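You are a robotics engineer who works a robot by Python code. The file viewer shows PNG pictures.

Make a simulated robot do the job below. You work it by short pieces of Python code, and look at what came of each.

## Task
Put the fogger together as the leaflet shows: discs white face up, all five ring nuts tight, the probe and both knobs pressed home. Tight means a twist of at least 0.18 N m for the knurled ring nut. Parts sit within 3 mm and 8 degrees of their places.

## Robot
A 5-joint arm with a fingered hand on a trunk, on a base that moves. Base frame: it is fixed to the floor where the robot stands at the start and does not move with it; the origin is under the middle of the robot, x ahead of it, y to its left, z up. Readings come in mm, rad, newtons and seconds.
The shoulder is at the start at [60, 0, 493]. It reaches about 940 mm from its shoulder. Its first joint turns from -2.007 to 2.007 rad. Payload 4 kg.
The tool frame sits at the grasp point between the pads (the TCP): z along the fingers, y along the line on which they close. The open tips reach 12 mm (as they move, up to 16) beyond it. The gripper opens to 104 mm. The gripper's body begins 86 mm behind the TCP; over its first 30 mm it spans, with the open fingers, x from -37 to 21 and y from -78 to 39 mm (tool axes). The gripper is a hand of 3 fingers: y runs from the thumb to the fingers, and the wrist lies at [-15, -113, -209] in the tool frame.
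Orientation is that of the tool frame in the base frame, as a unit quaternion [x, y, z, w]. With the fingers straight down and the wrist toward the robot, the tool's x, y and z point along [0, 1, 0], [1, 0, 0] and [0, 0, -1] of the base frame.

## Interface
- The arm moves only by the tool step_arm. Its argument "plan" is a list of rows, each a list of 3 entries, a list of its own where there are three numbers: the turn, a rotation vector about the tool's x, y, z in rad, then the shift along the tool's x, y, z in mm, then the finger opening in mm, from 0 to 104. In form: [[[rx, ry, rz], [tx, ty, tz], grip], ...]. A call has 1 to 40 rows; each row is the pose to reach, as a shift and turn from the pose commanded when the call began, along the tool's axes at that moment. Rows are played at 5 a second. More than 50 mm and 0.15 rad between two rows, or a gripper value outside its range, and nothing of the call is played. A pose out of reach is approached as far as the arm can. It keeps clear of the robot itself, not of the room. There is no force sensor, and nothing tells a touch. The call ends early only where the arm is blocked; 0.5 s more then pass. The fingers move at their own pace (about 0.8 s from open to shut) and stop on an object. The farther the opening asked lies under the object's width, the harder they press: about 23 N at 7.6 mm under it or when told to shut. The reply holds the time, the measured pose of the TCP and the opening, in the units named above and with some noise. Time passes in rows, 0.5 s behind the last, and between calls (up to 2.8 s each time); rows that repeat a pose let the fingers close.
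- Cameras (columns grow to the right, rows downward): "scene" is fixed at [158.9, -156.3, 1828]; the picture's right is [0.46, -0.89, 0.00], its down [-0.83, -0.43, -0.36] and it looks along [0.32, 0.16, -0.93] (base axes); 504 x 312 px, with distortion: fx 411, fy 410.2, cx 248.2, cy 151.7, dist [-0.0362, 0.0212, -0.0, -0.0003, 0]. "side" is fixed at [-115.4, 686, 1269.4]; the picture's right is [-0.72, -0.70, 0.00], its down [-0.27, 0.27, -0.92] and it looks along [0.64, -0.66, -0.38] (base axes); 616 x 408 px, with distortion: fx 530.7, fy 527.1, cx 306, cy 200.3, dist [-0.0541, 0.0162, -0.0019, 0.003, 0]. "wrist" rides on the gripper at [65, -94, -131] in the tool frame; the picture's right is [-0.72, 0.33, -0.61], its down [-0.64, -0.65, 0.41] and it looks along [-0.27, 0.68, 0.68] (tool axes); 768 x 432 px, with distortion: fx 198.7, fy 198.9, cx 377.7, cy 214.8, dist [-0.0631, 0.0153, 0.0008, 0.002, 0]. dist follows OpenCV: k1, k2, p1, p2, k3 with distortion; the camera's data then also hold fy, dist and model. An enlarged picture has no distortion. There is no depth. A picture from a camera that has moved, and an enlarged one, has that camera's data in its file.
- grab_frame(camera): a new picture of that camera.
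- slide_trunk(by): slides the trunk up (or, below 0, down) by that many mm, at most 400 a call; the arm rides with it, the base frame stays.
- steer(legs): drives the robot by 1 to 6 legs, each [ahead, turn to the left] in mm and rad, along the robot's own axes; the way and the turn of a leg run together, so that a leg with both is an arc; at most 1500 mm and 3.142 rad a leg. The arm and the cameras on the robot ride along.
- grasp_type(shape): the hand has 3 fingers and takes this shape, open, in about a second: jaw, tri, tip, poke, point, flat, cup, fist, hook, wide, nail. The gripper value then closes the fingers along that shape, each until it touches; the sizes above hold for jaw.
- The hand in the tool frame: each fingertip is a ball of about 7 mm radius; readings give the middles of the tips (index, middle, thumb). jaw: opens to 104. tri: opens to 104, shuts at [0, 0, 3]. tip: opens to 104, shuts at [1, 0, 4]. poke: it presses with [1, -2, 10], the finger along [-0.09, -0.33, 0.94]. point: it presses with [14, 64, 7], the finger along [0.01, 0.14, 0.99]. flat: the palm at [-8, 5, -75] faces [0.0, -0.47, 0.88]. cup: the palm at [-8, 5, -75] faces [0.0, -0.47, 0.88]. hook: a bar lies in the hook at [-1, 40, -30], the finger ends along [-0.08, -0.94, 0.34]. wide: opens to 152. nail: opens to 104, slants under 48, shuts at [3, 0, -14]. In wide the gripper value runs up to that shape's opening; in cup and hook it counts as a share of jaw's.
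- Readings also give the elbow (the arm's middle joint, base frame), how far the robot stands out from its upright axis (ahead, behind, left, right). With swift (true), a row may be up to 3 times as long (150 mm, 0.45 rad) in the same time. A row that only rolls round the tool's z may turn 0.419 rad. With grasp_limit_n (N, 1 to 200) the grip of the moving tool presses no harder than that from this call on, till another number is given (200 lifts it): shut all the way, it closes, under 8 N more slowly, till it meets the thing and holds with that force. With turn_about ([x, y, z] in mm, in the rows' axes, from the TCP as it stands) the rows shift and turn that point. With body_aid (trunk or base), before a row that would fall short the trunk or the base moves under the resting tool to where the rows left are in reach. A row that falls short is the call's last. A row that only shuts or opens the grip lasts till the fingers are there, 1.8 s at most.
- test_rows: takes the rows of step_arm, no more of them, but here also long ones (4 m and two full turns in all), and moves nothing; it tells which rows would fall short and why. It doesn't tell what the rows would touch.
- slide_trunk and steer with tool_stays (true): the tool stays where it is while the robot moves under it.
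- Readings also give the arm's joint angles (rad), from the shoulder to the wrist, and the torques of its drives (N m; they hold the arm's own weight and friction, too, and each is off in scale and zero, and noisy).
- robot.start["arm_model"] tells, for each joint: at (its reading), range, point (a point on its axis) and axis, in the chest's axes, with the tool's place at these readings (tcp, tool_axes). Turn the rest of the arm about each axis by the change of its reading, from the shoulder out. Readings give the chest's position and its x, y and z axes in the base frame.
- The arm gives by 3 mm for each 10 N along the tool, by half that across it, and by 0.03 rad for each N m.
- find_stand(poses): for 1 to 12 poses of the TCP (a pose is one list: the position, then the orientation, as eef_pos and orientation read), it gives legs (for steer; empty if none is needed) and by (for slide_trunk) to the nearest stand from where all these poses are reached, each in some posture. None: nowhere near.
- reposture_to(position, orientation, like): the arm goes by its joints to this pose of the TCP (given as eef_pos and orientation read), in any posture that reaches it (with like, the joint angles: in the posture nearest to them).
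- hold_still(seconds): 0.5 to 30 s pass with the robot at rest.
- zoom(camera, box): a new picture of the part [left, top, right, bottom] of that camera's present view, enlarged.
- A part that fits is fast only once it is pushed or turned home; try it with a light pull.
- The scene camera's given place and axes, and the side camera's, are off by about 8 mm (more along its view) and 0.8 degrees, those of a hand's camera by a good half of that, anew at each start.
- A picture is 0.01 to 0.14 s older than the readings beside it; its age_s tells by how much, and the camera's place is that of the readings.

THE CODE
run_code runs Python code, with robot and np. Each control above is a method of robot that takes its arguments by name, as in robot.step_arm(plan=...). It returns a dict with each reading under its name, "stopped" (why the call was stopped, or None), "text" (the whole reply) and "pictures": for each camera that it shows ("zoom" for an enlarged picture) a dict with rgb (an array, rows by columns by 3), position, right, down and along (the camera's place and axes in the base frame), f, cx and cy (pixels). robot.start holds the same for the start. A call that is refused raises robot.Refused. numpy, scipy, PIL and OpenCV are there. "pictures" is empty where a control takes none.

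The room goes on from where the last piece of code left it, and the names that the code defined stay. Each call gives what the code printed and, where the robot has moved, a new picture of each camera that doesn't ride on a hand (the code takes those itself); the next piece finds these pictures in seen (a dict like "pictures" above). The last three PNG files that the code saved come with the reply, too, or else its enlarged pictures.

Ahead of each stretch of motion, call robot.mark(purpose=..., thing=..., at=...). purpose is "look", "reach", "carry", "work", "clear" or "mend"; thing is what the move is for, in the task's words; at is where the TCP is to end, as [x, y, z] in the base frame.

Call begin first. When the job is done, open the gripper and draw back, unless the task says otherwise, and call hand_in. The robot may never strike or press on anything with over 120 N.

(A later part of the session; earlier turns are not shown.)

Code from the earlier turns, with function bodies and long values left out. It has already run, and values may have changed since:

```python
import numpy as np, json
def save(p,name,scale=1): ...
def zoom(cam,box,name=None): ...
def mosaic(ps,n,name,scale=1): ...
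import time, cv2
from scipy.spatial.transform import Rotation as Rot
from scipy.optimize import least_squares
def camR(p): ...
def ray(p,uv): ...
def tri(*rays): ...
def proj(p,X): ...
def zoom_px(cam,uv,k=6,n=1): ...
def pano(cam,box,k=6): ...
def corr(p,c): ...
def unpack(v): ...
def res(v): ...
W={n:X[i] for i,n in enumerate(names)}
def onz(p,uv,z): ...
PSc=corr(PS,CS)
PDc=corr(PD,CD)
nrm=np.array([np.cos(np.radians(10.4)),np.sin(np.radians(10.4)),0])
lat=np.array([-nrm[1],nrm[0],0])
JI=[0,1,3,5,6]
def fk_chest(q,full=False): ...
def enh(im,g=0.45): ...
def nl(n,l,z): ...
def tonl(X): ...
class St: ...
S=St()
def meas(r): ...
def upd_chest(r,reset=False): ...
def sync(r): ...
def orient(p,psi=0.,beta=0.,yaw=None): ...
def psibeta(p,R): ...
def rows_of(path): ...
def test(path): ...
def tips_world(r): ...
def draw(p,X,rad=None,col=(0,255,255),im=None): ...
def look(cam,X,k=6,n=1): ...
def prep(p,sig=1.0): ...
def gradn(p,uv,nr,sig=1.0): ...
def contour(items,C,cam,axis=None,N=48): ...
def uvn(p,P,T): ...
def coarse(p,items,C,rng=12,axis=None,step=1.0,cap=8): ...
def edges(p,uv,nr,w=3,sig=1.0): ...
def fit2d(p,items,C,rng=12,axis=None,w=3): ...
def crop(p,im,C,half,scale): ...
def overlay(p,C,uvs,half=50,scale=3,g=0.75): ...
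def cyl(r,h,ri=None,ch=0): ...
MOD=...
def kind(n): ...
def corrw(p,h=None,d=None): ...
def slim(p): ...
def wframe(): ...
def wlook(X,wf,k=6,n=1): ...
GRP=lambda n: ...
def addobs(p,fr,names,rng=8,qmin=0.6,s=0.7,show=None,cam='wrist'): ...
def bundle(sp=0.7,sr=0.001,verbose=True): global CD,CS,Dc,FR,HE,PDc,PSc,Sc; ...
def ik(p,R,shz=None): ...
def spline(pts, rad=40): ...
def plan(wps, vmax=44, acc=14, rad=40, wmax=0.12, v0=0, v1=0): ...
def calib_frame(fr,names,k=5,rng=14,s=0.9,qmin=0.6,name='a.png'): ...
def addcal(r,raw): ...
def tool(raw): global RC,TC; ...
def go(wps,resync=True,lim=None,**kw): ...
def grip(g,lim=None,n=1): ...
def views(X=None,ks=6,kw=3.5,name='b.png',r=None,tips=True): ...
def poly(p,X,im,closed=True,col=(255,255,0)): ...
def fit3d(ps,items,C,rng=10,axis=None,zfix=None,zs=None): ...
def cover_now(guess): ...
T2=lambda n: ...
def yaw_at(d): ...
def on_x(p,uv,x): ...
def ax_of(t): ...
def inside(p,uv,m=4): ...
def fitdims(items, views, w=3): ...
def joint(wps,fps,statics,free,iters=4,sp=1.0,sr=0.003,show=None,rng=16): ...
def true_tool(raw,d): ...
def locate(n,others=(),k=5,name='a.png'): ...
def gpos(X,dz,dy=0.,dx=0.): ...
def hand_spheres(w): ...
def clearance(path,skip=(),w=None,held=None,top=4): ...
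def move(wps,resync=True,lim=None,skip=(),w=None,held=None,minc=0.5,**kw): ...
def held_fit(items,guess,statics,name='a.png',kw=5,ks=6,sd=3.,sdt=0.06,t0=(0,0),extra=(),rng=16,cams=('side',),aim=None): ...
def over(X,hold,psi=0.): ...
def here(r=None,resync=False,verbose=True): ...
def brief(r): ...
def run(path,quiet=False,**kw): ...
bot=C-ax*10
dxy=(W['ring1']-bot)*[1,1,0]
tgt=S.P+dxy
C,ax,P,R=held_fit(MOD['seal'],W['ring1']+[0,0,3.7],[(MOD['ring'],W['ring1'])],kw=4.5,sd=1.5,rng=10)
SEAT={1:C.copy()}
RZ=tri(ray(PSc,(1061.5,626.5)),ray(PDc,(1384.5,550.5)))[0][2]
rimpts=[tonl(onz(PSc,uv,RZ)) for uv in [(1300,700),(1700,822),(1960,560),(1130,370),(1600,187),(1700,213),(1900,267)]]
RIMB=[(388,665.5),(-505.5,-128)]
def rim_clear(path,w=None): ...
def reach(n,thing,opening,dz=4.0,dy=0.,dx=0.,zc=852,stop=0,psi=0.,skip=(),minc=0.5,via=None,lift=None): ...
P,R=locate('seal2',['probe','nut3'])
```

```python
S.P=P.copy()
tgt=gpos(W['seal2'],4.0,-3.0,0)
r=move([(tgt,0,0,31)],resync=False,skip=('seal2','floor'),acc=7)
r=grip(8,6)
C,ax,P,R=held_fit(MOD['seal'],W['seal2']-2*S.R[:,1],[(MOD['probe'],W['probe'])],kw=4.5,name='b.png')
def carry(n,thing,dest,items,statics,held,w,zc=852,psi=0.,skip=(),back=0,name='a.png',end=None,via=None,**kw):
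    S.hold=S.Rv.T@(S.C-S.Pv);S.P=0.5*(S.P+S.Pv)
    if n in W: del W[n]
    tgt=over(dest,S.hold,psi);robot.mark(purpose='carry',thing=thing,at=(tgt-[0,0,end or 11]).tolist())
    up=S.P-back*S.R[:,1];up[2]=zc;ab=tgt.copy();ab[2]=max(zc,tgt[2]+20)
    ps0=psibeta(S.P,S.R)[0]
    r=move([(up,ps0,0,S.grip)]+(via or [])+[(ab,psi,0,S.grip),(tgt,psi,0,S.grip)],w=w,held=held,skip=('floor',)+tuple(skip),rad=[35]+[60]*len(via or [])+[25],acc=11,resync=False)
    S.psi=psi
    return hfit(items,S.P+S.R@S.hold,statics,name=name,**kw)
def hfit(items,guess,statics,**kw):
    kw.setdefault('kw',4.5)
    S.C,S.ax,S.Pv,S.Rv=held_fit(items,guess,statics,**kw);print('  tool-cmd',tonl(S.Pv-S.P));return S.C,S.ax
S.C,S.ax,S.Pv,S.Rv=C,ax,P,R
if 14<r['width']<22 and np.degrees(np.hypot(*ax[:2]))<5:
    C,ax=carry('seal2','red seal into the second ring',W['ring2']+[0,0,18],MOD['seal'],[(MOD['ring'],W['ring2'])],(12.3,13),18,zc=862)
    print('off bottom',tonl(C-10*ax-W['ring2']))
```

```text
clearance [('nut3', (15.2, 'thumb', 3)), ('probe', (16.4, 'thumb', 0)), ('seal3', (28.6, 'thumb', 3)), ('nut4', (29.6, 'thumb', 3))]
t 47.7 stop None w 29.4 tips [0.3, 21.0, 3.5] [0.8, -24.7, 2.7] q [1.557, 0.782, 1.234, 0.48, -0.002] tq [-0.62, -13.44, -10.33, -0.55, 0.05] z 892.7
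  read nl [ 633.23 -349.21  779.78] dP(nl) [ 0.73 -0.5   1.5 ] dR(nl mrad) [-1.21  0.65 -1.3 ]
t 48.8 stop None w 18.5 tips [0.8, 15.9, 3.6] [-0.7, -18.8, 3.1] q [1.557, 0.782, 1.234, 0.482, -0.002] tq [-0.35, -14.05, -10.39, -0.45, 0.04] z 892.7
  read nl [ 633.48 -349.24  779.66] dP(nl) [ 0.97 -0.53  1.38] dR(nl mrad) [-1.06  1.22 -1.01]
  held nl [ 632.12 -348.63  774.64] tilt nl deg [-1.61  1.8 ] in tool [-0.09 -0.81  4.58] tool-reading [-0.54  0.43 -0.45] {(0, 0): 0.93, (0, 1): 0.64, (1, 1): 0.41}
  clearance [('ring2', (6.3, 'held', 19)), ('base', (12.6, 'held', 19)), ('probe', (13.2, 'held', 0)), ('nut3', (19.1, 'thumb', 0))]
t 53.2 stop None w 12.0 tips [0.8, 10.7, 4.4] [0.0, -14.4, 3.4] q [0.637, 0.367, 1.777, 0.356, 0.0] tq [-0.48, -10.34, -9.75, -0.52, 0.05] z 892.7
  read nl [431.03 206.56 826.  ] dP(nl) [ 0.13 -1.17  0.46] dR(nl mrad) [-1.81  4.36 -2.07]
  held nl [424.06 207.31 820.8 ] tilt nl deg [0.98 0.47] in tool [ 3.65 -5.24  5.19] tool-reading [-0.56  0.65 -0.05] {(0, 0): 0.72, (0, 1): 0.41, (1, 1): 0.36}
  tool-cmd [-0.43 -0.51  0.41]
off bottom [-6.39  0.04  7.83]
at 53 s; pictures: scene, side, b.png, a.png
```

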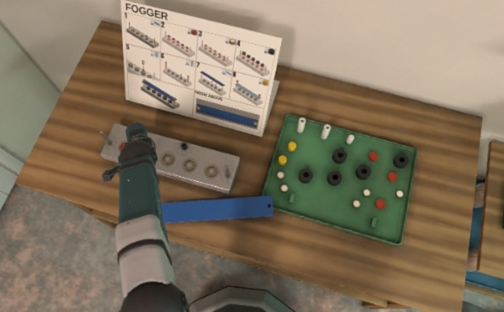

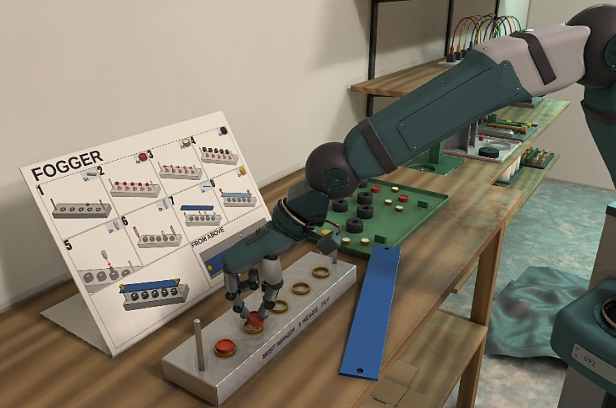

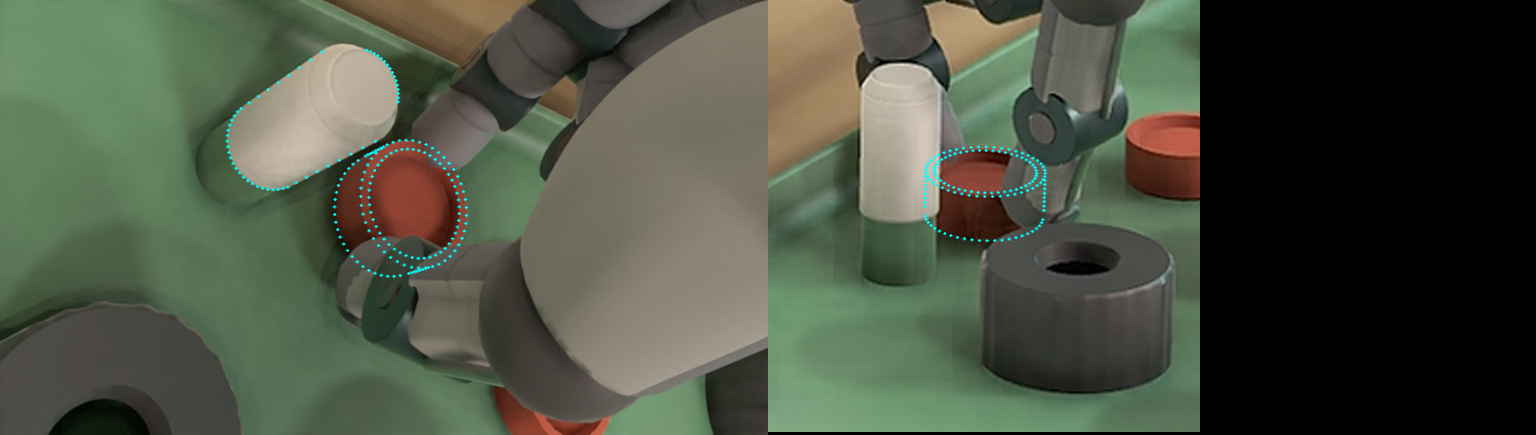

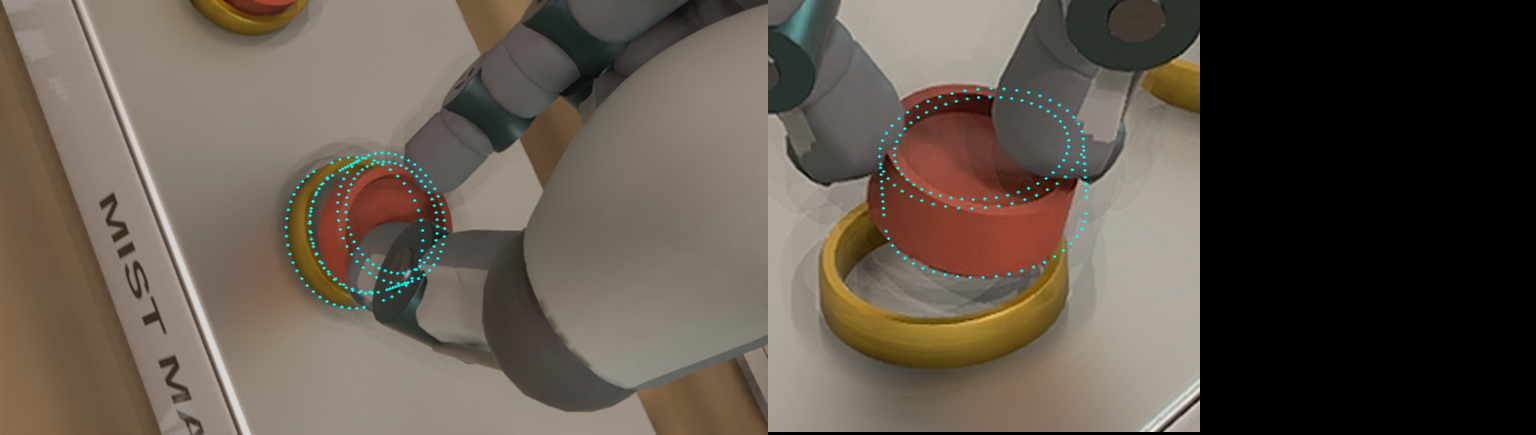

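```python
best=[]
wf=wframe();g0=S.Pv+S.Rv@[1.5,-3.5,6]
wp=wlook(g0-[0,0,6],wf,6,2);sp_=look('side',g0,6,2)
for ang in(12,22,32):
    t=-S.Rv[:,0]*np.radians(ang)
    t=t if (ax_of(t)@S.Rv[:,1])<0 else -t
    sh=[]
    d,fr,Q=joint([wp],[sp_],[(MOD['ring'],W['ring2'])],[dict(items=MOD['seal'],C=g0,sd=3,sdt=0.3,t0=t[:2])],show=sh,rng=20,iters=6)
    C,ax=fr[0];print(ang,tonl(C-W['ring2']),S.Rv.T@(C-S.Pv),np.degrees(np.arcsin(S.Rv.T@ax)[:2]),Q);best.append((sum(Q.values()),C,ax,sh))
_,C,ax,sh=max(best,key=lambda b:b[0])
mosaic(sh+[wp['rgb'],cv2.resize(sp_['rgb'][100:320,150:470],None,fx=2,fy=2,interpolation=cv2.INTER_CUBIC)],2,'a.png',1.2)
```

```text
12 [-4.52 -2.54 15.36] [ 0.49 -5.3   7.65] [  2.06 -14.48] {(0, 0): 0.61, (0, 1): 0.56, (1, 1): 0.54}
22 [-8.56 -1.34 16.36] [ 3.75 -7.99  6.67] [  2.6  -27.87] {(0, 0): 0.7, (0, 1): 0.36, (1, 1): 0.27}
32 [-7.09 -1.34 14.05] [ 2.92 -6.76  8.98] [  1.1  -30.25] {(0, 0): 0.72, (0, 1): 0.4, (1, 1): 0.36}
at 53 s; pictures: a.png
```

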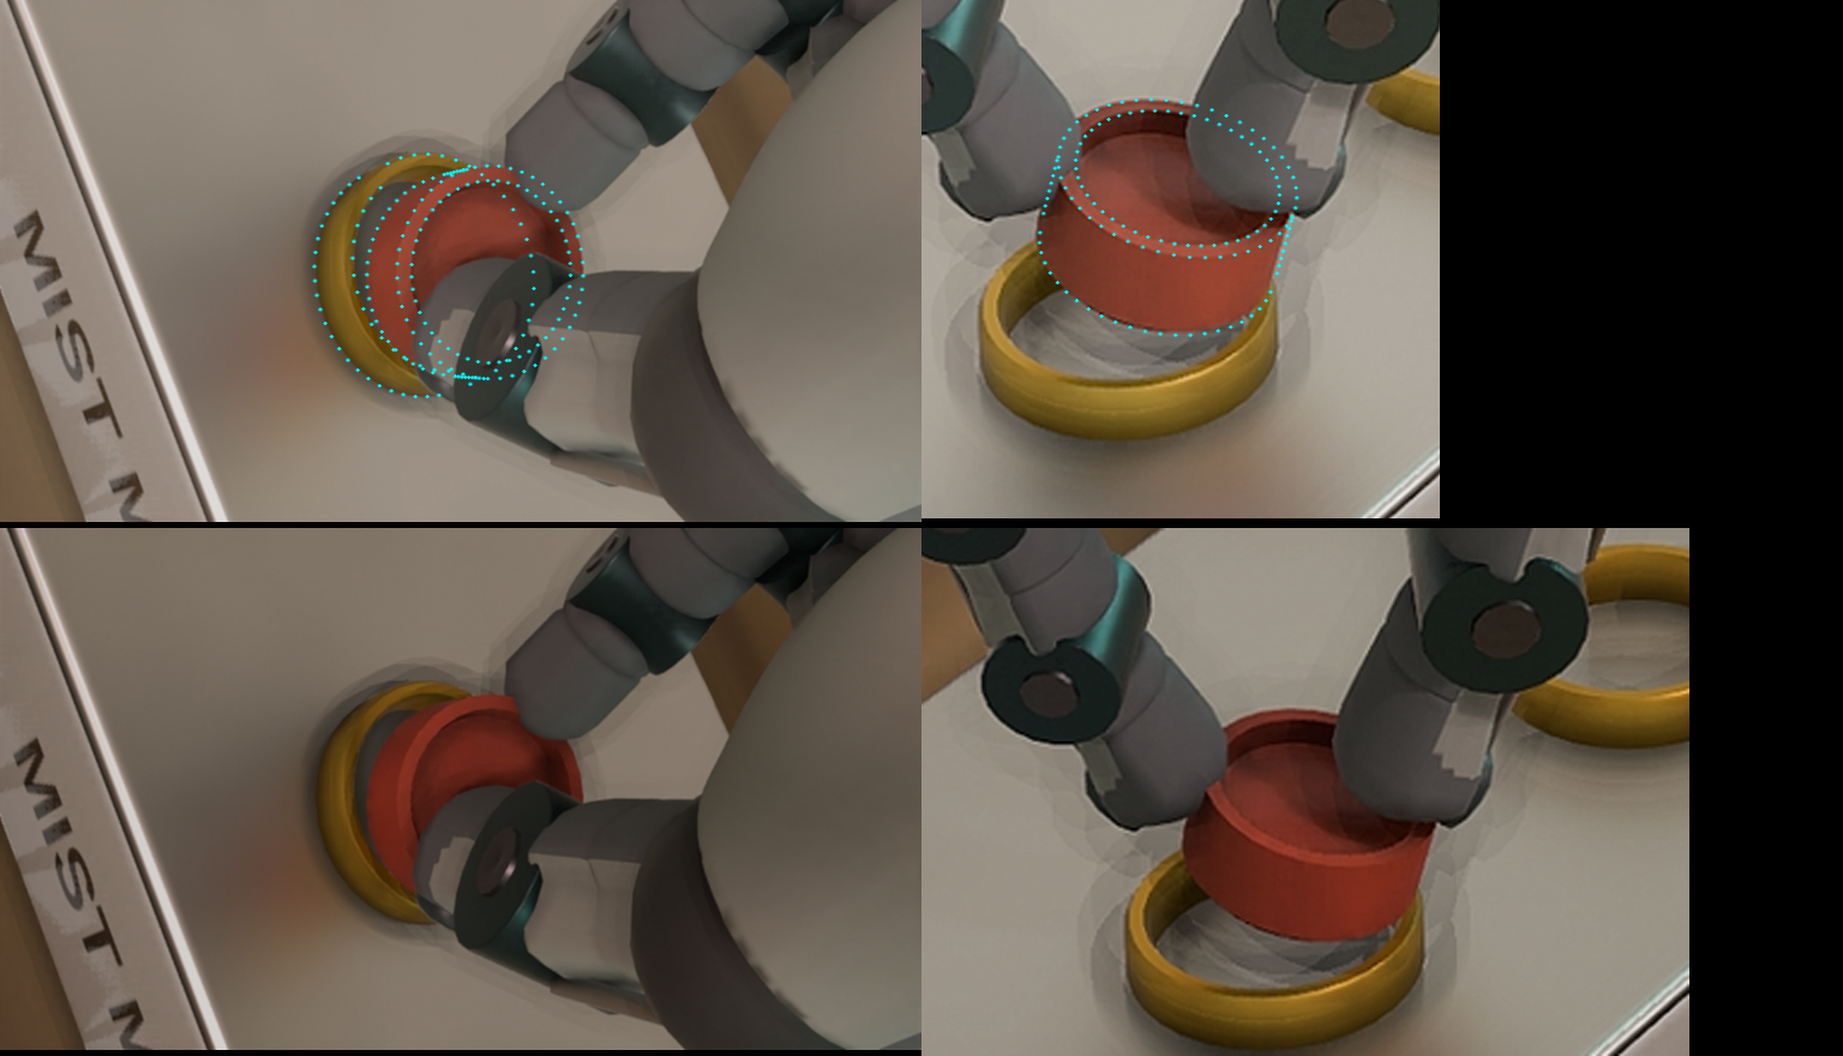

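```python
hold=S.Rv.T@(C-S.Pv);axt=S.Rv.T@ax;S.P=S.Pv.copy()
def pose_for(top,hold,psi,beta):
    p=np.array(top,float)
    for i in range(4): p=top-orient(p,psi,beta)@hold
    return p
be=np.radians(14.3)
tgt=pose_for(W['ring2']+[0,0,13],hold,0,be);print(tonl(tgt),np.degrees(tonl(orient(tgt,0,be)@axt)[:2]))
robot.mark(purpose='mend',thing='red seal, tipped in the pinch: level it over its ring',at=tgt.tolist())
r=move([(tgt,0,be,8)],w=12,skip=('floor','ring2'),resync=False,vmax=20,wmax=0.05,acc=6)
C,ax=hfit(MOD['seal'],S.P+S.R@hold,[(MOD['ring'],W['ring2'])],kw=5.5,sdt=0.1)
print('off bottom',tonl(C-10*ax-W['ring2']))
```

```text
[436.38 210.72 822.07] [-1.3  1.6]
  clearance [('base', (10.8, 'index', 8)), ('ring1', (31.9, 'index', 8)), ('ring3', (36.7, 'thumb', 0)), ('postL', (67.1, 'index', 8))]
t 55.4 stop None w 12.0 tips [0.8, 10.7, 4.4] [0.0, -14.4, 3.4] q [0.637, 0.513, 1.497, 0.733, -0.002] tq [-0.25, -11.35, -10.55, -0.29, 0.02] z 892.7
  read nl [437.83 210.74 821.86] dP(nl) [ 1.45  0.02 -0.21] dR(nl mrad) [-0.1  -2.02  0.01]
  held nl [430.3  207.45 815.85] tilt nl deg [-2.01  2.4 ] in tool [ 0.44 -5.25  8.17] tool-reading [-1.4   0.32  0.61] {(0, 0): 0.7, (0, 1): 0.54, (1, 1): 0.58}
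  tool-cmd [0.05 0.34 0.4 ]
off bottom [ 0.37 -0.16  2.9 ]
at 55 s; pictures: scene, side, a.png
```

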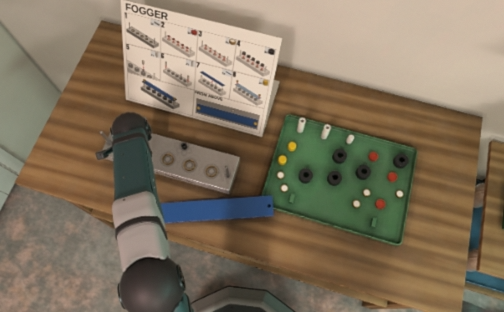

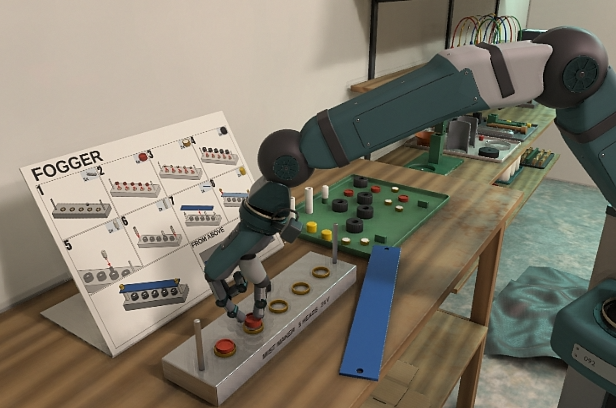

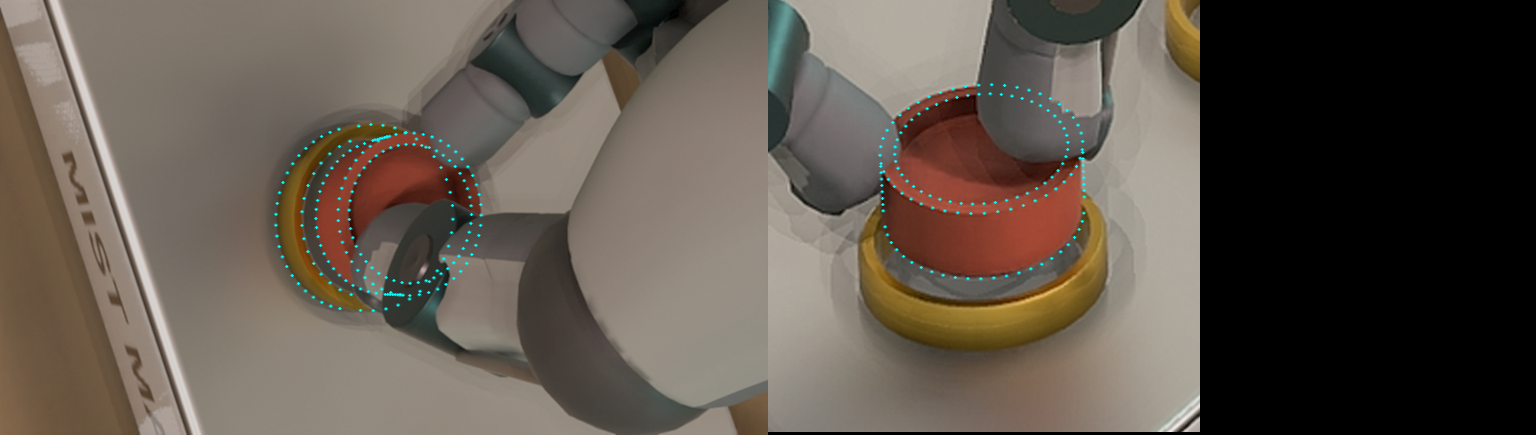

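```python
def insert(dest,L,depth,beta=0.,skip=(),w=18,acc=4):
    # bring the held part's bottom (L under its top) onto the axis of dest, depth under it
    S.P=S.Pv.copy();S.hold=S.Rv.T@(S.C-S.Pv);bot=S.C-L*S.ax
    tgt=S.P+(dest-[0,0,depth]-bot)
    dz=S.P[2]-tgt[2];mid=tgt+[0,0,0.6*dz]
    return move([(mid,S.psi,beta,S.grip),(tgt,S.psi,beta,S.grip)],w=w,skip=('floor',)+tuple(skip),resync=False,acc=acc,rad=2)
robot.mark(purpose='carry',thing='red seal into the second ring',at=(S.P-[0,0,5.5]).tolist())
r=insert(W['ring2'],10,2.8,be,skip=('ring2',))
C,ax=hfit(MOD['seal'],S.P+S.R@S.hold,[(MOD['ring'],W['ring2'])],kw=5.5,sdt=0.1,name='b.png')
off=C-10*ax-W['ring2'];print('off bottom',tonl(off))
if off[2]<-1.2:
    robot.mark(purpose='clear',thing='red seal',at=S.P.tolist())
    r=grip(33)
    C,ax=hfit(MOD['seal'],W['ring2']+[0,0,4.4],[(MOD['ring'],W['ring2'])],sd=1.5,rng=10);print('off',tonl(C-W['ring2']))
```

```text
clearance [('base', (4.8, 'index', 2)), ('ring1', (28.9, 'index', 2)), ('ring3', (36.3, 'thumb', 2)), ('postL', (65.6, 'palm', 2))]
t 56.2 stop None w 12.0 tips [0.8, 10.7, 4.4] [0.0, -14.4, 3.4] q [0.637, 0.517, 1.51, 0.717, -0.002] tq [-0.43, -11.19, -9.83, -0.34, 0.03] z 892.7
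  read nl [437.04 211.46 816.53] dP(nl) [ 0.97  0.23 -0.24] dR(nl mrad) [ 1.83 -4.17 -3.66]
  held nl [426.02 210.61 813.62] tilt nl deg [3.06 2.1 ] in tool [ 4.81 -6.83  6.17] tool-reading [-1.58 -0.32  1.4 ] {(0, 0): 0.69, (0, 1): 0.32, (1, 1): 0.39}
  tool-cmd [-0.61 -0.09  1.16]
off bottom [-4.8   3.05  0.67]
at 56 s; pictures: scene, side, b.png
```

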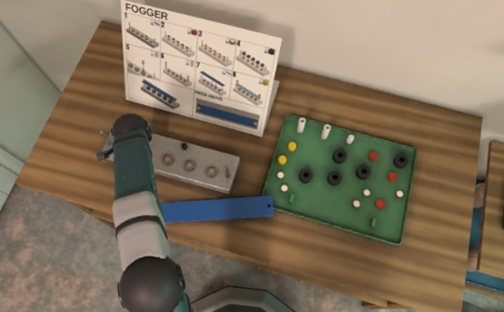

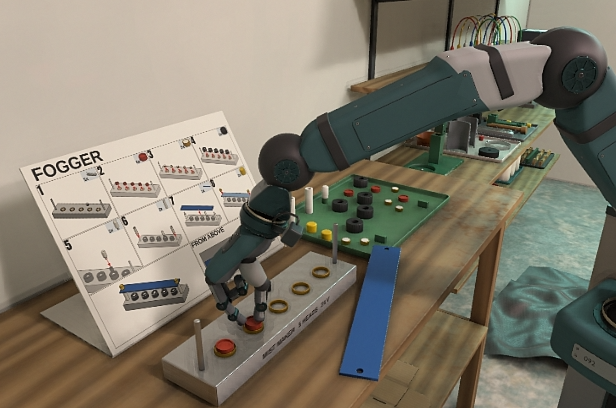

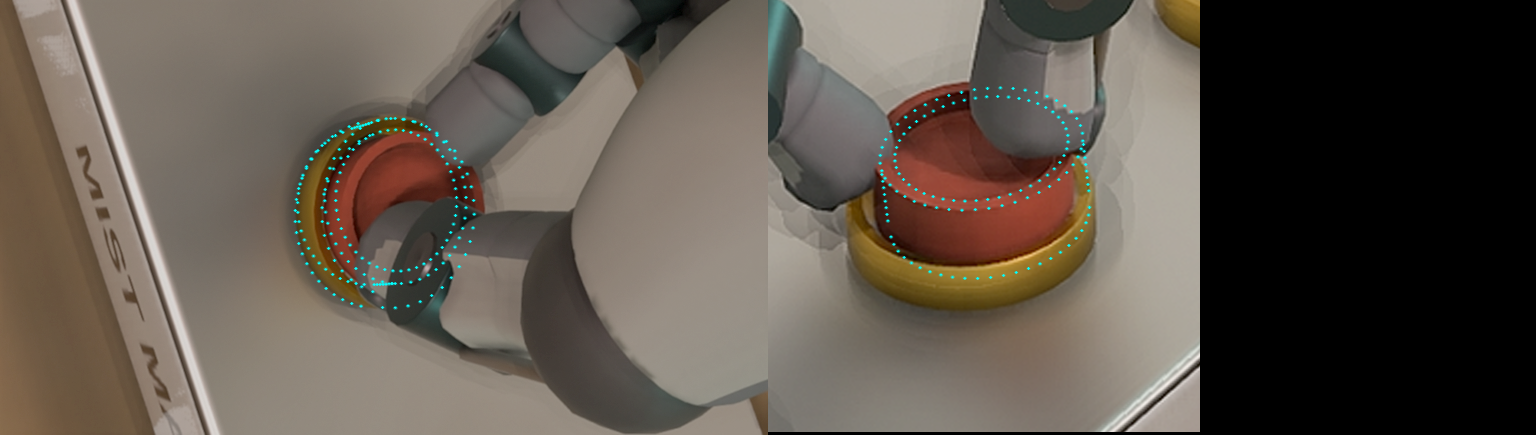

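```python
robot.mark(purpose='clear',thing='red seal',at=S.P.tolist())
r=grip(33)
C,ax=hfit(MOD['seal'],W['ring2']+[0,0,4.4],[(MOD['ring'],W['ring2'])],sd=1.5,rng=12);print('off',tonl(C-W['ring2']))
```

```text
t 57.7 stop None w 34.6 tips [0.3, 23.0, 4.4] [0.4, -24.7, 2.8] q [0.637, 0.518, 1.508, 0.717, -0.002] tq [-0.2, -11.55, -10.23, -0.32, 0.02] z 892.7
  read nl [437.06 211.58 816.05] dP(nl) [ 1.    0.35 -0.73] dR(nl mrad) [ 1.34 -3.33 -3.55]
  held nl [430.61 207.1  807.63] tilt nl deg [0.04 0.13] in tool [-0.55 -4.28 10.59] tool-reading [-1.16 -0.26  0.8 ] {(0, 0): 0.45, (0, 1): 0.61, (1, 1): 0.83}
  tool-cmd [-0.16  0.09  0.08]
off [ 0.33 -0.1   4.66]
at 58 s; pictures: scene, side, a.png
```

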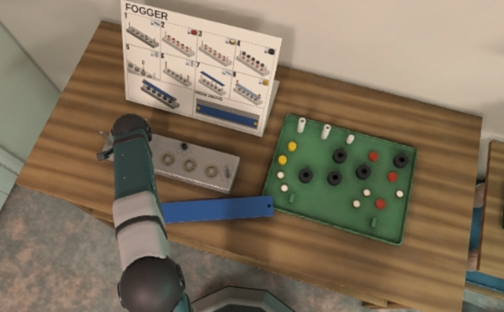

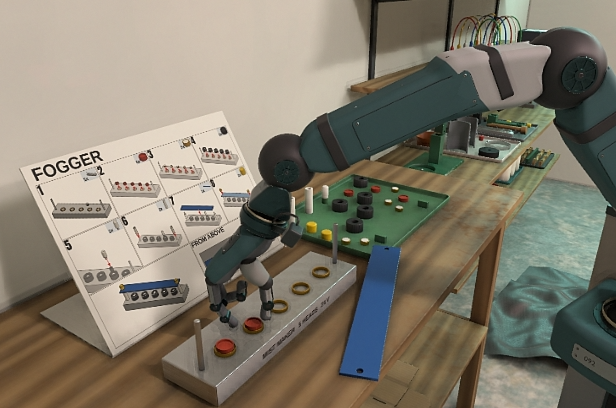

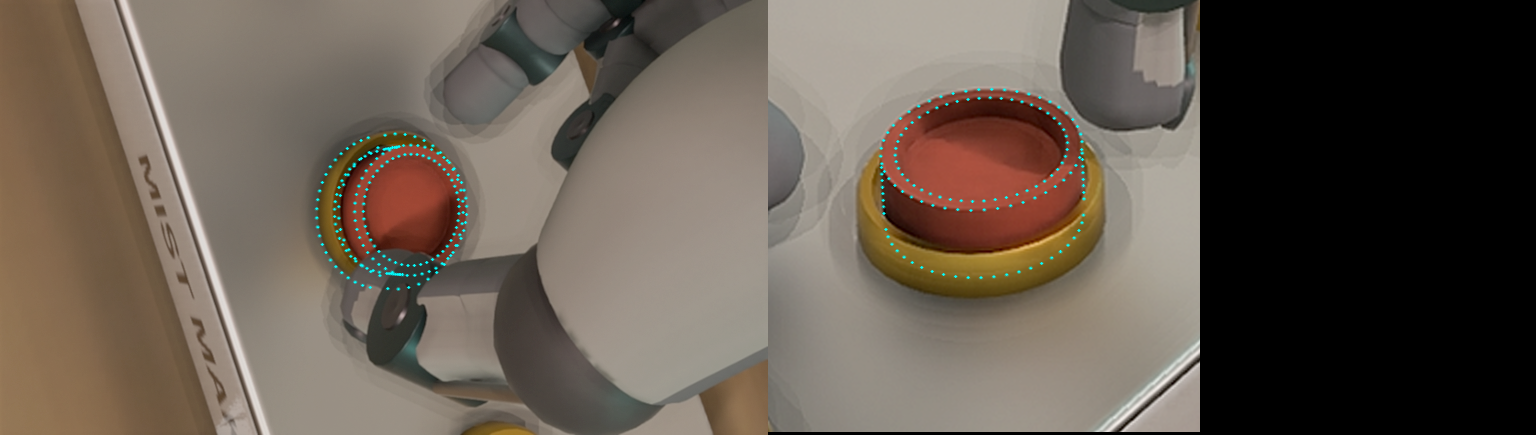

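```python
import inspect
def joint(wps,fps,statics,free,iters=4,sp=1.0,sr=0.003,show=None,rng=10,d0=None,frng=6):
    nf=len(free);v=np.zeros(6+5*nf)
    if d0 is not None: v[:6]=d0
    for k,o in enumerate(free): v[6+5*k+3:6+5*k+5]=o.get('t0',(0,0))
    v_0=v.copy()
    def cams(v): return [corrw(p,None,v[:6]) for p in wps]+list(fps)
    def objs(v): return [(it,C,None) for it,C in statics]+[(o['items'],o['C']+v[6+5*k:9+5*k],ax_of(v[9+5*k:11+5*k])) for k,o in enumerate(free)]
    pics=list(wps)+list(fps);pairs=[]
    for i,p in enumerate(cams(v)):
        for j,(it,C,ax) in enumerate(objs(v)):
            if i>=len(wps) and j<len(statics): continue
            if (C-p['position'])@p['along']<20: continue
            if inside(p,proj(p,contour(it,C,p['position'],ax)[0])).mean()>0.6: pairs.append((i,j))
    def prior(v):
        r=[(v[:3]-v_0[:3])/sr,(v[3:6]-v_0[3:6])/sp]
        for k,o in enumerate(free): r+=[v[6+5*k:9+5*k]/np.array(o.get('sd',3.)),(v[9+5*k:11+5*k]-v_0[9+5*k:11+5*k])/o.get('sdt',0.05)]
        return np.concatenate(r)
    sc=np.r_[[.001]*3,[1]*3,np.tile([1,1,1,.02,.02],nf)]
    for itn in range(iters):
        cs_,ob=cams(v),objs(v);E=[]
        for i,j in pairs:
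            it,C,ax=ob[j];p=cs_[i];pp=pics[i]
            P,T,I=contour(it,C,p['position'],ax,N=72);uv,nr=uvn(p,P,T);sh=np.zeros(2)
            if itn==0:
                q=dict(pp);q.update({a:p[a] for a in('position','right','down','along')})
                rg=frng if i>=len(wps) else rng if j<len(statics) else free[j-len(statics)].get('rng',rng)
                u,_,_=fit2d(q,it,C,rg,ax,w=3);sh=u-proj(p,C)[0]
            e,wt=edges(pp,uv+sh,nr,3.5 if itn<2 else 2.5);E.append((e,wt*inside(p,uv),nr))
        def f(u,det=False):
            v=u*sc;cs_,ob=cams(v),objs(v);r=[]
            for (i,j),(e,wt,nr) in zip(pairs,E):
                it,C,ax=ob[j];P,T,I=contour(it,C,cs_[i]['position'],ax,N=72);r.append(((proj(cs_[i],P)-e)*nr).sum(1))
            if det: return r
            x=np.concatenate(r);k=2.0 if itn==0 else 0.8
            x=np.sign(x)*k*np.sqrt(np.log1p((x/k)**2))*np.concatenate([e[1] for e in E])*0.6
            return np.r_[x,prior(v)]
        s=least_squares(f,v/sc,max_nfev=12);v=s.x*sc
    rr=f(s.x,True);Q={(i,j):round(float(np.mean((abs(r)<1.2)&(e[1]>.3))),2) for (i,j),r,e in zip(pairs,rr,E)}
    cs_,ob=cams(v),objs(v)
    if show is not None:
        for i,p in enumerate(cs_):
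            uvs=[proj(p,contour(ob[j][0],ob[j][1],p['position'],ob[j][2])[0]) for a,j in pairs if a==i]
            im=enh(p['rgb'],0.75)
            if i>=len(wps) and nf: im=overlay(p,ob[len(statics)][1]-[0,0,S.__dict__.get('vz',10)],np.vstack(uvs) if uvs else [],S.__dict__.get('vh',108),216/S.__dict__.get('vh',108))
            else:
                for a in (np.vstack(uvs) if uvs else []):
                    if np.all(abs(a)<1e4): cv2.circle(im,(int(a[0]*16),int(a[1]*16)),14,(0,255,255),-1,cv2.LINE_AA,4)
            show.append(im)
    return v[:6],[(C,ax) for it,C,ax in ob[len(statics):]],Q
SHOW=[]
def hfit(items,guess,statics,name='a.png',kw=4.5,ks=6,sd=3.,sdt=0.06,t0=(0,0),extra=(),rng=10,cams=('side',),aim=None,inhand=None,tries=(6,12,20),quiet=False):
    wf=wframe();Pr,Rr=tool(wf['raw']);d0=np.r_[0,0,0,0.75*(S.P-Pr)]
    if inhand is not None: guess=Pr+d0[3:]+Rr@inhand
    wps=[wlook(guess-[0,0,8] if aim is None else aim,wf,kw,2)]+[wlook(x,wf,5) for x in extra];fps=[look(c,guess,ks,2) for c in cams];res=[]
    for hr in tries:
        sh=[];d,fr,Q=joint(wps,fps,statics,[dict(items=items,C=guess,sd=sd,sdt=sdt,t0=t0,rng=hr)],show=sh,rng=rng,d0=d0,frng=max(5,hr*0.6))
        res.append((sum(Q.values())-0.002*hr,d,fr,Q,sh))
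    _,d,fr,Q,sh=max(res,key=lambda a:a[0])
    P,R=true_tool(wf['raw'],d);C,ax=fr[0];S.C,S.ax,S.Pv,S.Rv,S.Q=C,ax,P,R,Q
    print('  part nl',tonl(C),'tilt',np.degrees(tonl(ax)[:2]),'in tool',R.T@(C-P),'tool-cmd',tonl(P-S.P),list(Q.values()))
    SHOW.append(sh);S.wps,S.fps=wps,fps
    if name: mosaic(sum(SHOW[-3:],[]),len(sh),name)
    return C,ax
def locate(n,others=(),k=4.5,name='a.png',rng=14,X=None):
    wf=wframe();Pr,Rr=tool(wf['raw']);d0=np.r_[0,0,0,0.75*(S.P-Pr)];ps=[wlook(W[n] if X is None else X,wf,k,2)];sh=[]
    d,_,Q=joint(ps,[],[(MOD[kind(m)],W[m]) for m in [n]+list(others)],[],show=sh,d0=d0,rng=rng)
    P,R=true_tool(wf['raw'],d);print('  seen: tool-cmd',tonl(P-S.P),n,'in tool',R.T@(W[n]-P),list(Q.values()));S.Pv,S.Rv,S.Q=P,R,Q
    SHOW.append(sh+[look('side',W[n],8)['rgb']])
    if name: mosaic(sum(SHOW[-3:],[]),2,name)
    return P,R
def pinch(n,want,g,lim,others=(),tol=(1.6,2.0,0.7)):
    # check the part's place between the open fingers, trim if needed, close
    P,R=locate(n,others);e=R.T@(W[n]-P)-want;S.P=P.copy()
    if np.any(abs(e)>tol):
        tgt=S.P+R@e;r=run([(tgt,orient(tgt,S.psi),S.grip)]);print('  trimmed',e)
    r=grip(g,lim);return r
def carry(n,thing,dest,items,statics,held,w,zc=852,psi=0.,skip=(),back=0,end=None,via=None,**kw):
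    S.hold=S.Rv.T@(S.C-S.Pv);S.P=0.5*(S.P+S.Pv)
    if n in W: del W[n]
    tgt=over(dest,S.hold,psi);robot.mark(purpose='carry',thing=thing,at=(tgt-[0,0,end or 11]).tolist())
    up=S.P-back*S.R[:,1];up[2]=zc;ab=tgt.copy();ab[2]=max(zc,tgt[2]+20)
    ps0=psibeta(S.P,S.R)[0]
    r=move([(up,ps0,0,S.grip)]+(via or [])+[(ab,psi,0,S.grip),(tgt,psi,0,S.grip)],w=w,held=held,skip=('floor',)+tuple(skip),rad=[35]+[60]*len(via or [])+[25],acc=11,resync=False)
    S.psi=psi
    return hfit(items,None,statics,inhand=S.hold,**kw)
SEAT[2]=C.copy();S.P=S.Pv.copy();SHOW.clear()
r=reach('seal3','red seal',33,dz=2.4,zc=856)
r=pinch('seal3',[0,0,2.4],8,6,['nut4'])
C,ax=hfit(MOD['seal'],W['seal3'],[(MOD['nut'],W['nut3']),(MOD['probe'],W['probe'])],kw=3.5)
```

```text
rim 18.5
  clearance [('nut4', (-2.2, 'thumb', 21)), ('base', (3.7, 'index', 0)), ('ring2', (7.4, 'index', 0)), ('postR', (20.9, 'thumb', 9))]
Traceback (most recent call last):
  File "code42", line 89, in <module>
    r=reach('seal3','red seal',33,dz=2.4,zc=856)
  File "code36", line 22, in reach
    r=move(wps,resync=False,skip=(n,'floor')+tuple(skip),rad=[25]+[60]*len(via or [])+[42],acc=11,minc=minc);S.tgt=tgt;S.psi=psi
  File "code32", line 42, in move
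    if c[0][1][0]<minc: raise RuntimeError('too close')
                        ^^^^^^^^^^^^^^^^^^^^^^^^^^^^^^^
RuntimeError: too close
at 58 s; pictures: none, as the robot has not moved
```

```python
def hand_spheres(w):
    h=(max(w,0)+14)/2;yi=34.3+(h-25)*.7;yp=40.7+(h-25)*.2;yt=-38-(h-27)*.7
    ch=[('index',[((0.5,h,4.5),7),((1.5,yi,-8),7),((3.5,yp,-33),8),((8,32,-77),12)]),
        ('index',[((-2,yi,-8),6.5),((5,yi,-8),6.5)]),('index',[((0,yp,-33),7.5),((7,yp,-33),7.5)]),
        ('middle',[((-12,28,-75),11),((-12,31.7,-28),9),((-11,5,-29),8.5),((-10,-4,-47),7)]),
        ('thumb',[((0,-h,4.5),8),((0,yt,-16),8.3),((0,-40-(h-27)*.3,-49),11.5),((0,-27,-70),18),((0,-20,-90),15)]),
        ('thumb',[((-4,yt,-16),7.5),((4,yt,-16),7.5)]),
        ('palm',[((7,22,-82),15),((3,-50,-125),22)]),('palm',[((-14,22,-82),14),((-20,-50,-125),22)]),
        ('wrist',[((-15,-71,-153),45),((-15,-113,-209),52)]),('camera',[((68,-100,-138),24),((25,-100,-175),14)])]
    C=[];r=[];L=[]
    for nm,c in ch:
        for (a,ra),(b,rb) in zip(c[:-1],c[1:]):
            for t in np.linspace(0,1,6): C.append(np.array(a)*(1-t)+np.array(b)*t);r.append(ra*(1-t)+rb*t);L.append(nm)
    return np.array(C),np.array(r),L
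import io,contextlib
def static_clear(p,R,g,skip=()):
    keep=(S.P,S.R,S.grip);S.P,S.R,S.grip=p,R,g
    with contextlib.redirect_stdout(io.StringIO()): c=clearance([(p,R,g)],tuple(skip)+('floor',))
    S.P,S.R,S.grip=keep;return c[0][0],c[0][1][0],c[0][1][1],round(rim_clear([(p,R,g)]),1)
for n,op,dz,sk in [('seal3',33,2.4,[]),('seal4',33,2.4,[]),('seal5',33,2.4,[])]+[('disc%d'%i,28,3.6,['seal3','seal4','seal5']) for i in range(1,6)]:
    out=[]
    for ps in(0,-10,-20,10,20):
        p=W[n]+[0,0,dz];out.append((ps,static_clear(p,orient(p,np.radians(ps)),op,[n]+sk)))
    print(n,ik(p,orient(p))[0],out)
```

```text
seal3 [1.62 0.75 1.3  0.45 0.  ] [(0, ('nut4', -0.9, 'thumb', np.float64(19.3))), (-10, ('nut4', 0.1, 'thumb', np.float64(22.0))), (-20, ('nut4', 0.6, 'thumb', np.float64(25.9))), (10, ('nut4', -0.9, 'thumb', np.float64(18.0))), (20, ('nut4', -0.1, 'thumb', np.float64(17.9)))]
seal4 [1.73 0.7  1.38 0.41 0.  ] [(0, ('nut5', -5.4, 'index', np.float64(30.6))), (-10, ('nut5', -1.9, 'index', np.float64(25.1))), (-20, ('nut5', 4.1, 'index', np.float64(20.5))), (10, ('nut5', -6.1, 'index', np.float64(36.9))), (20, ('nut5', -4.4, 'index', np.float64(42.3)))]
seal5 [1.77 0.48 1.76 0.26 0.  ] [(0, ('supR', 4.7, 'thumb', np.float64(45.3))), (-10, ('supR', 6.4, 'thumb', np.float64(39.2))), (-20, ('supR', 7.1, 'thumb', np.float64(34.4))), (10, ('supR', 3.6, 'thumb', np.float64(51.6))), (20, ('supR', 3.5, 'thumb', np.float64(50.2)))]
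disc1 [1.3  0.3  2.04 0.16 0.  ] [(0, ('knob2', -3.8, 'index', np.float64(18.2))), (-10, ('knob2', -0.8, 'index', np.float64(13.8))), (-20, ('knob2', 5.3, 'index', np.float64(9.6))), (10, ('knob2', -4.5, 'index', np.float64(14.4))), (20, ('knob2', -2.8, 'index', np.float64(8.4)))]
disc2 [1.69 0.48 1.76 0.26 0.  ] [(0, ('disc4', 2.0, 'thumb', np.float64(73.7))), (-10, ('disc4', 2.3, 'thumb', np.float64(74.9))), (-20, ('disc4', 3.9, 'thumb', np.float64(71.6))), (10, ('disc4', 2.9, 'thumb', np.float64(72.8))), (20, ('nut4', 0.8, 'index', np.float64(71.5)))]
disc3 [1.79 0.64 1.5  0.36 0.  ] [(0, ('nut5', 42.5, 'index', np.float64(7.3))), (-10, ('disc2', 48.1, 'thumb', np.float64(3.7))), (-20, ('disc2', 45.8, 'thumb', np.float64(0.9))), (10, ('nut5', 35.3, 'index', np.float64(11.7))), (20, ('nut5', 31.5, 'index', np.float64(15.1)))]
disc4 [1.69 0.38 1.92 0.2  0.  ] [(0, ('disc2', 1.9, 'index', np.float64(38.3))), (-10, ('disc2', 2.2, 'index', np.float64(39.3))), (-20, ('disc2', 4.3, 'index', np.float64(40.6))), (10, ('disc2', 3.7, 'index', np.float64(37.5))), (20, ('disc2', 6.9, 'index', np.float64(36.1)))]
disc5 [1.34 0.23 2.14 0.12 0.  ] [(0, ('disc1', 6.8, 'index', np.float64(25.3))), (-10, ('disc1', 11.0, 'index', np.float64(25.3))), (-20, ('nut1', 10.0, 'index', np.float64(25.0))), (10, ('disc1', 2.6, 'index', np.float64(24.9))), (20, ('disc1', -0.6, 'index', np.float64(24.1)))]
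at 58 s; pictures: none, as the robot has not moved
```

```python
PP=np.array([0.3,0,4.5])
def grasp_pose(X,depth,psi,dy=0.,dx=0.):
    p=X.copy()
    for i in range(4):
        R=orient(p,psi);xh=np.cross(R[:,1],[0,0,-1]);p=X-[0,0,depth]-R@PP+R[:,1]*dy+xh*dx
    return p,orient(p,psi)
def reach(n,thing,opening,depth=2.1,dy=0.,dx=0.,zc=852,stop=0,psi=0.,skip=(),minc=0.5,via=None,lift=None):
    psi=np.radians(psi);tgt,Rg=grasp_pose(W[n],depth,psi,dy,dx)
    robot.mark(purpose='reach',thing=thing,at=tgt.tolist())
    ps0,b0=psibeta(S.P,S.R)
    up=S.P.copy();up[2]=lift or zc;ab=tgt.copy();ab[2]=zc
    wps=[(up,ps0,b0*0.7,S.grip)]+(via or [])+[(ab,psi,0,opening),(tgt+[0,0,stop],psi,0,opening)]
    print('  at grasp',static_clear(tgt,Rg,opening,(n,)+tuple(skip)))
    r=move(wps,resync=False,skip=(n,'floor')+tuple(skip),rad=[25]+[60]*len(via or [])+[42],acc=11,minc=minc);S.tgt=tgt;S.psi=psi
    return r
def pinch(n,g,lim,others=(),tol=(1.6,1.6,0.6),skip=()):
    P,R=locate(n,others);S.P=P.copy()
    if min(S.Q.values())<0.45: print('  poor fit')
    e=S.tgt-P
    if e[2]<-6:
        r=move([(S.tgt,S.psi,0,S.grip)],resync=False,skip=(n,'floor')+tuple(skip),acc=7,minc=-1);P,R=locate(n,others);S.P=P.copy();e=S.tgt-P
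    if np.any(abs(np.r_[(R.T@e)[:2],e[2]])>tol):
        r=run([(S.tgt,orient(S.tgt,S.psi),S.grip)]);print('  trimmed',tonl(e))
    return grip(g,lim)
r=reach('seal3','red seal',33,dy=2.5,psi=-10,zc=858,stop=16)
r=pinch('seal3',8,6,['nut4','nut3'])
C,ax=hfit(MOD['seal'],W['seal3']+1.5*S.R[:,1],[(MOD['nut'],W['nut3']),(MOD['probe'],W['probe'])],kw=3.5)
```

```text
at grasp ('nut4', 1.7, 'thumb', np.float64(20.5))
  clearance [('base', (4.5, 'index', 0)), ('ring2', (7.6, 'index', 0)), ('nut4', (10.1, 'thumb', 19)), ('postR', (26.1, 'thumb', 7))]
t 62.1 stop None w 34.6 tips [0.3, 23.0, 4.4] [0.4, -24.7, 2.8] q [1.635, 0.735, 1.292, 0.461, 0.213] tq [-0.11, -13.91, -10.26, -0.54, 0.01] z 892.7
  read nl [ 612.49 -394.42  791.62] dP(nl) [ 2.82 -1.98 -0.98] dR(nl mrad) [-2.38  4.99  4.  ]
  seen: tool-cmd [ 1.14 -0.84 -0.7 ] seal3 in tool [-1.29 -3.86 17.61] [0.74]
  clearance [('nut4', (1.7, 'thumb', 2)), ('nut5', (22.1, 'middle', 2)), ('nut3', (45.9, 'thumb', 2)), ('seal4', (47.8, 'middle', 2))]
t 63.0 stop None w 34.6 tips [0.3, 23.0, 4.4] [0.4, -24.7, 2.8] q [1.635, 0.749, 1.312, 0.426, 0.213] tq [-0.38, -13.8, -9.78, -0.45, 0.01] z 892.7
  read nl [ 611.28 -392.64  775.75] dP(nl) [ 1.6  -0.2  -0.85] dR(nl mrad) [-1.85  4.87  2.21]
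  seen: tool-cmd [ 0.36 -0.17 -0.78] seal3 in tool [ 0.64 -2.89  1.65] [0.92]
t 63.5 stop None w 34.2 tips [0.3, 23.0, 4.4] [0.4, -24.7, 2.8] q [1.634, 0.747, 1.314, 0.426, 0.215] tq [-0.37, -13.77, -10.23, -0.43, 0.03] z 892.7
  trimmed [-0.36  0.17  0.78]
t 64.6 stop None w 19.6 tips [0.2, 14.8, 4.5] [0.5, -18.7, 3.3] q [1.634, 0.747, 1.314, 0.426, 0.215] tq [-0.27, -13.62, -10.49, -0.48, 0.03] z 892.7
  read nl [ 610.52 -391.74  776.57] dP(nl) [ 0.84  0.69 -0.03] dR(nl mrad) [-1.35  3.02  3.07]
  part nl [ 608.72 -390.17  774.73] tilt [ 0.46 -0.25] in tool [ 0.28 -2.1   1.63] tool-cmd [ 0.54  0.72 -0.29] [0.7, 0.61, 0.53]
at 65 s; pictures: scene, side, a.png
```

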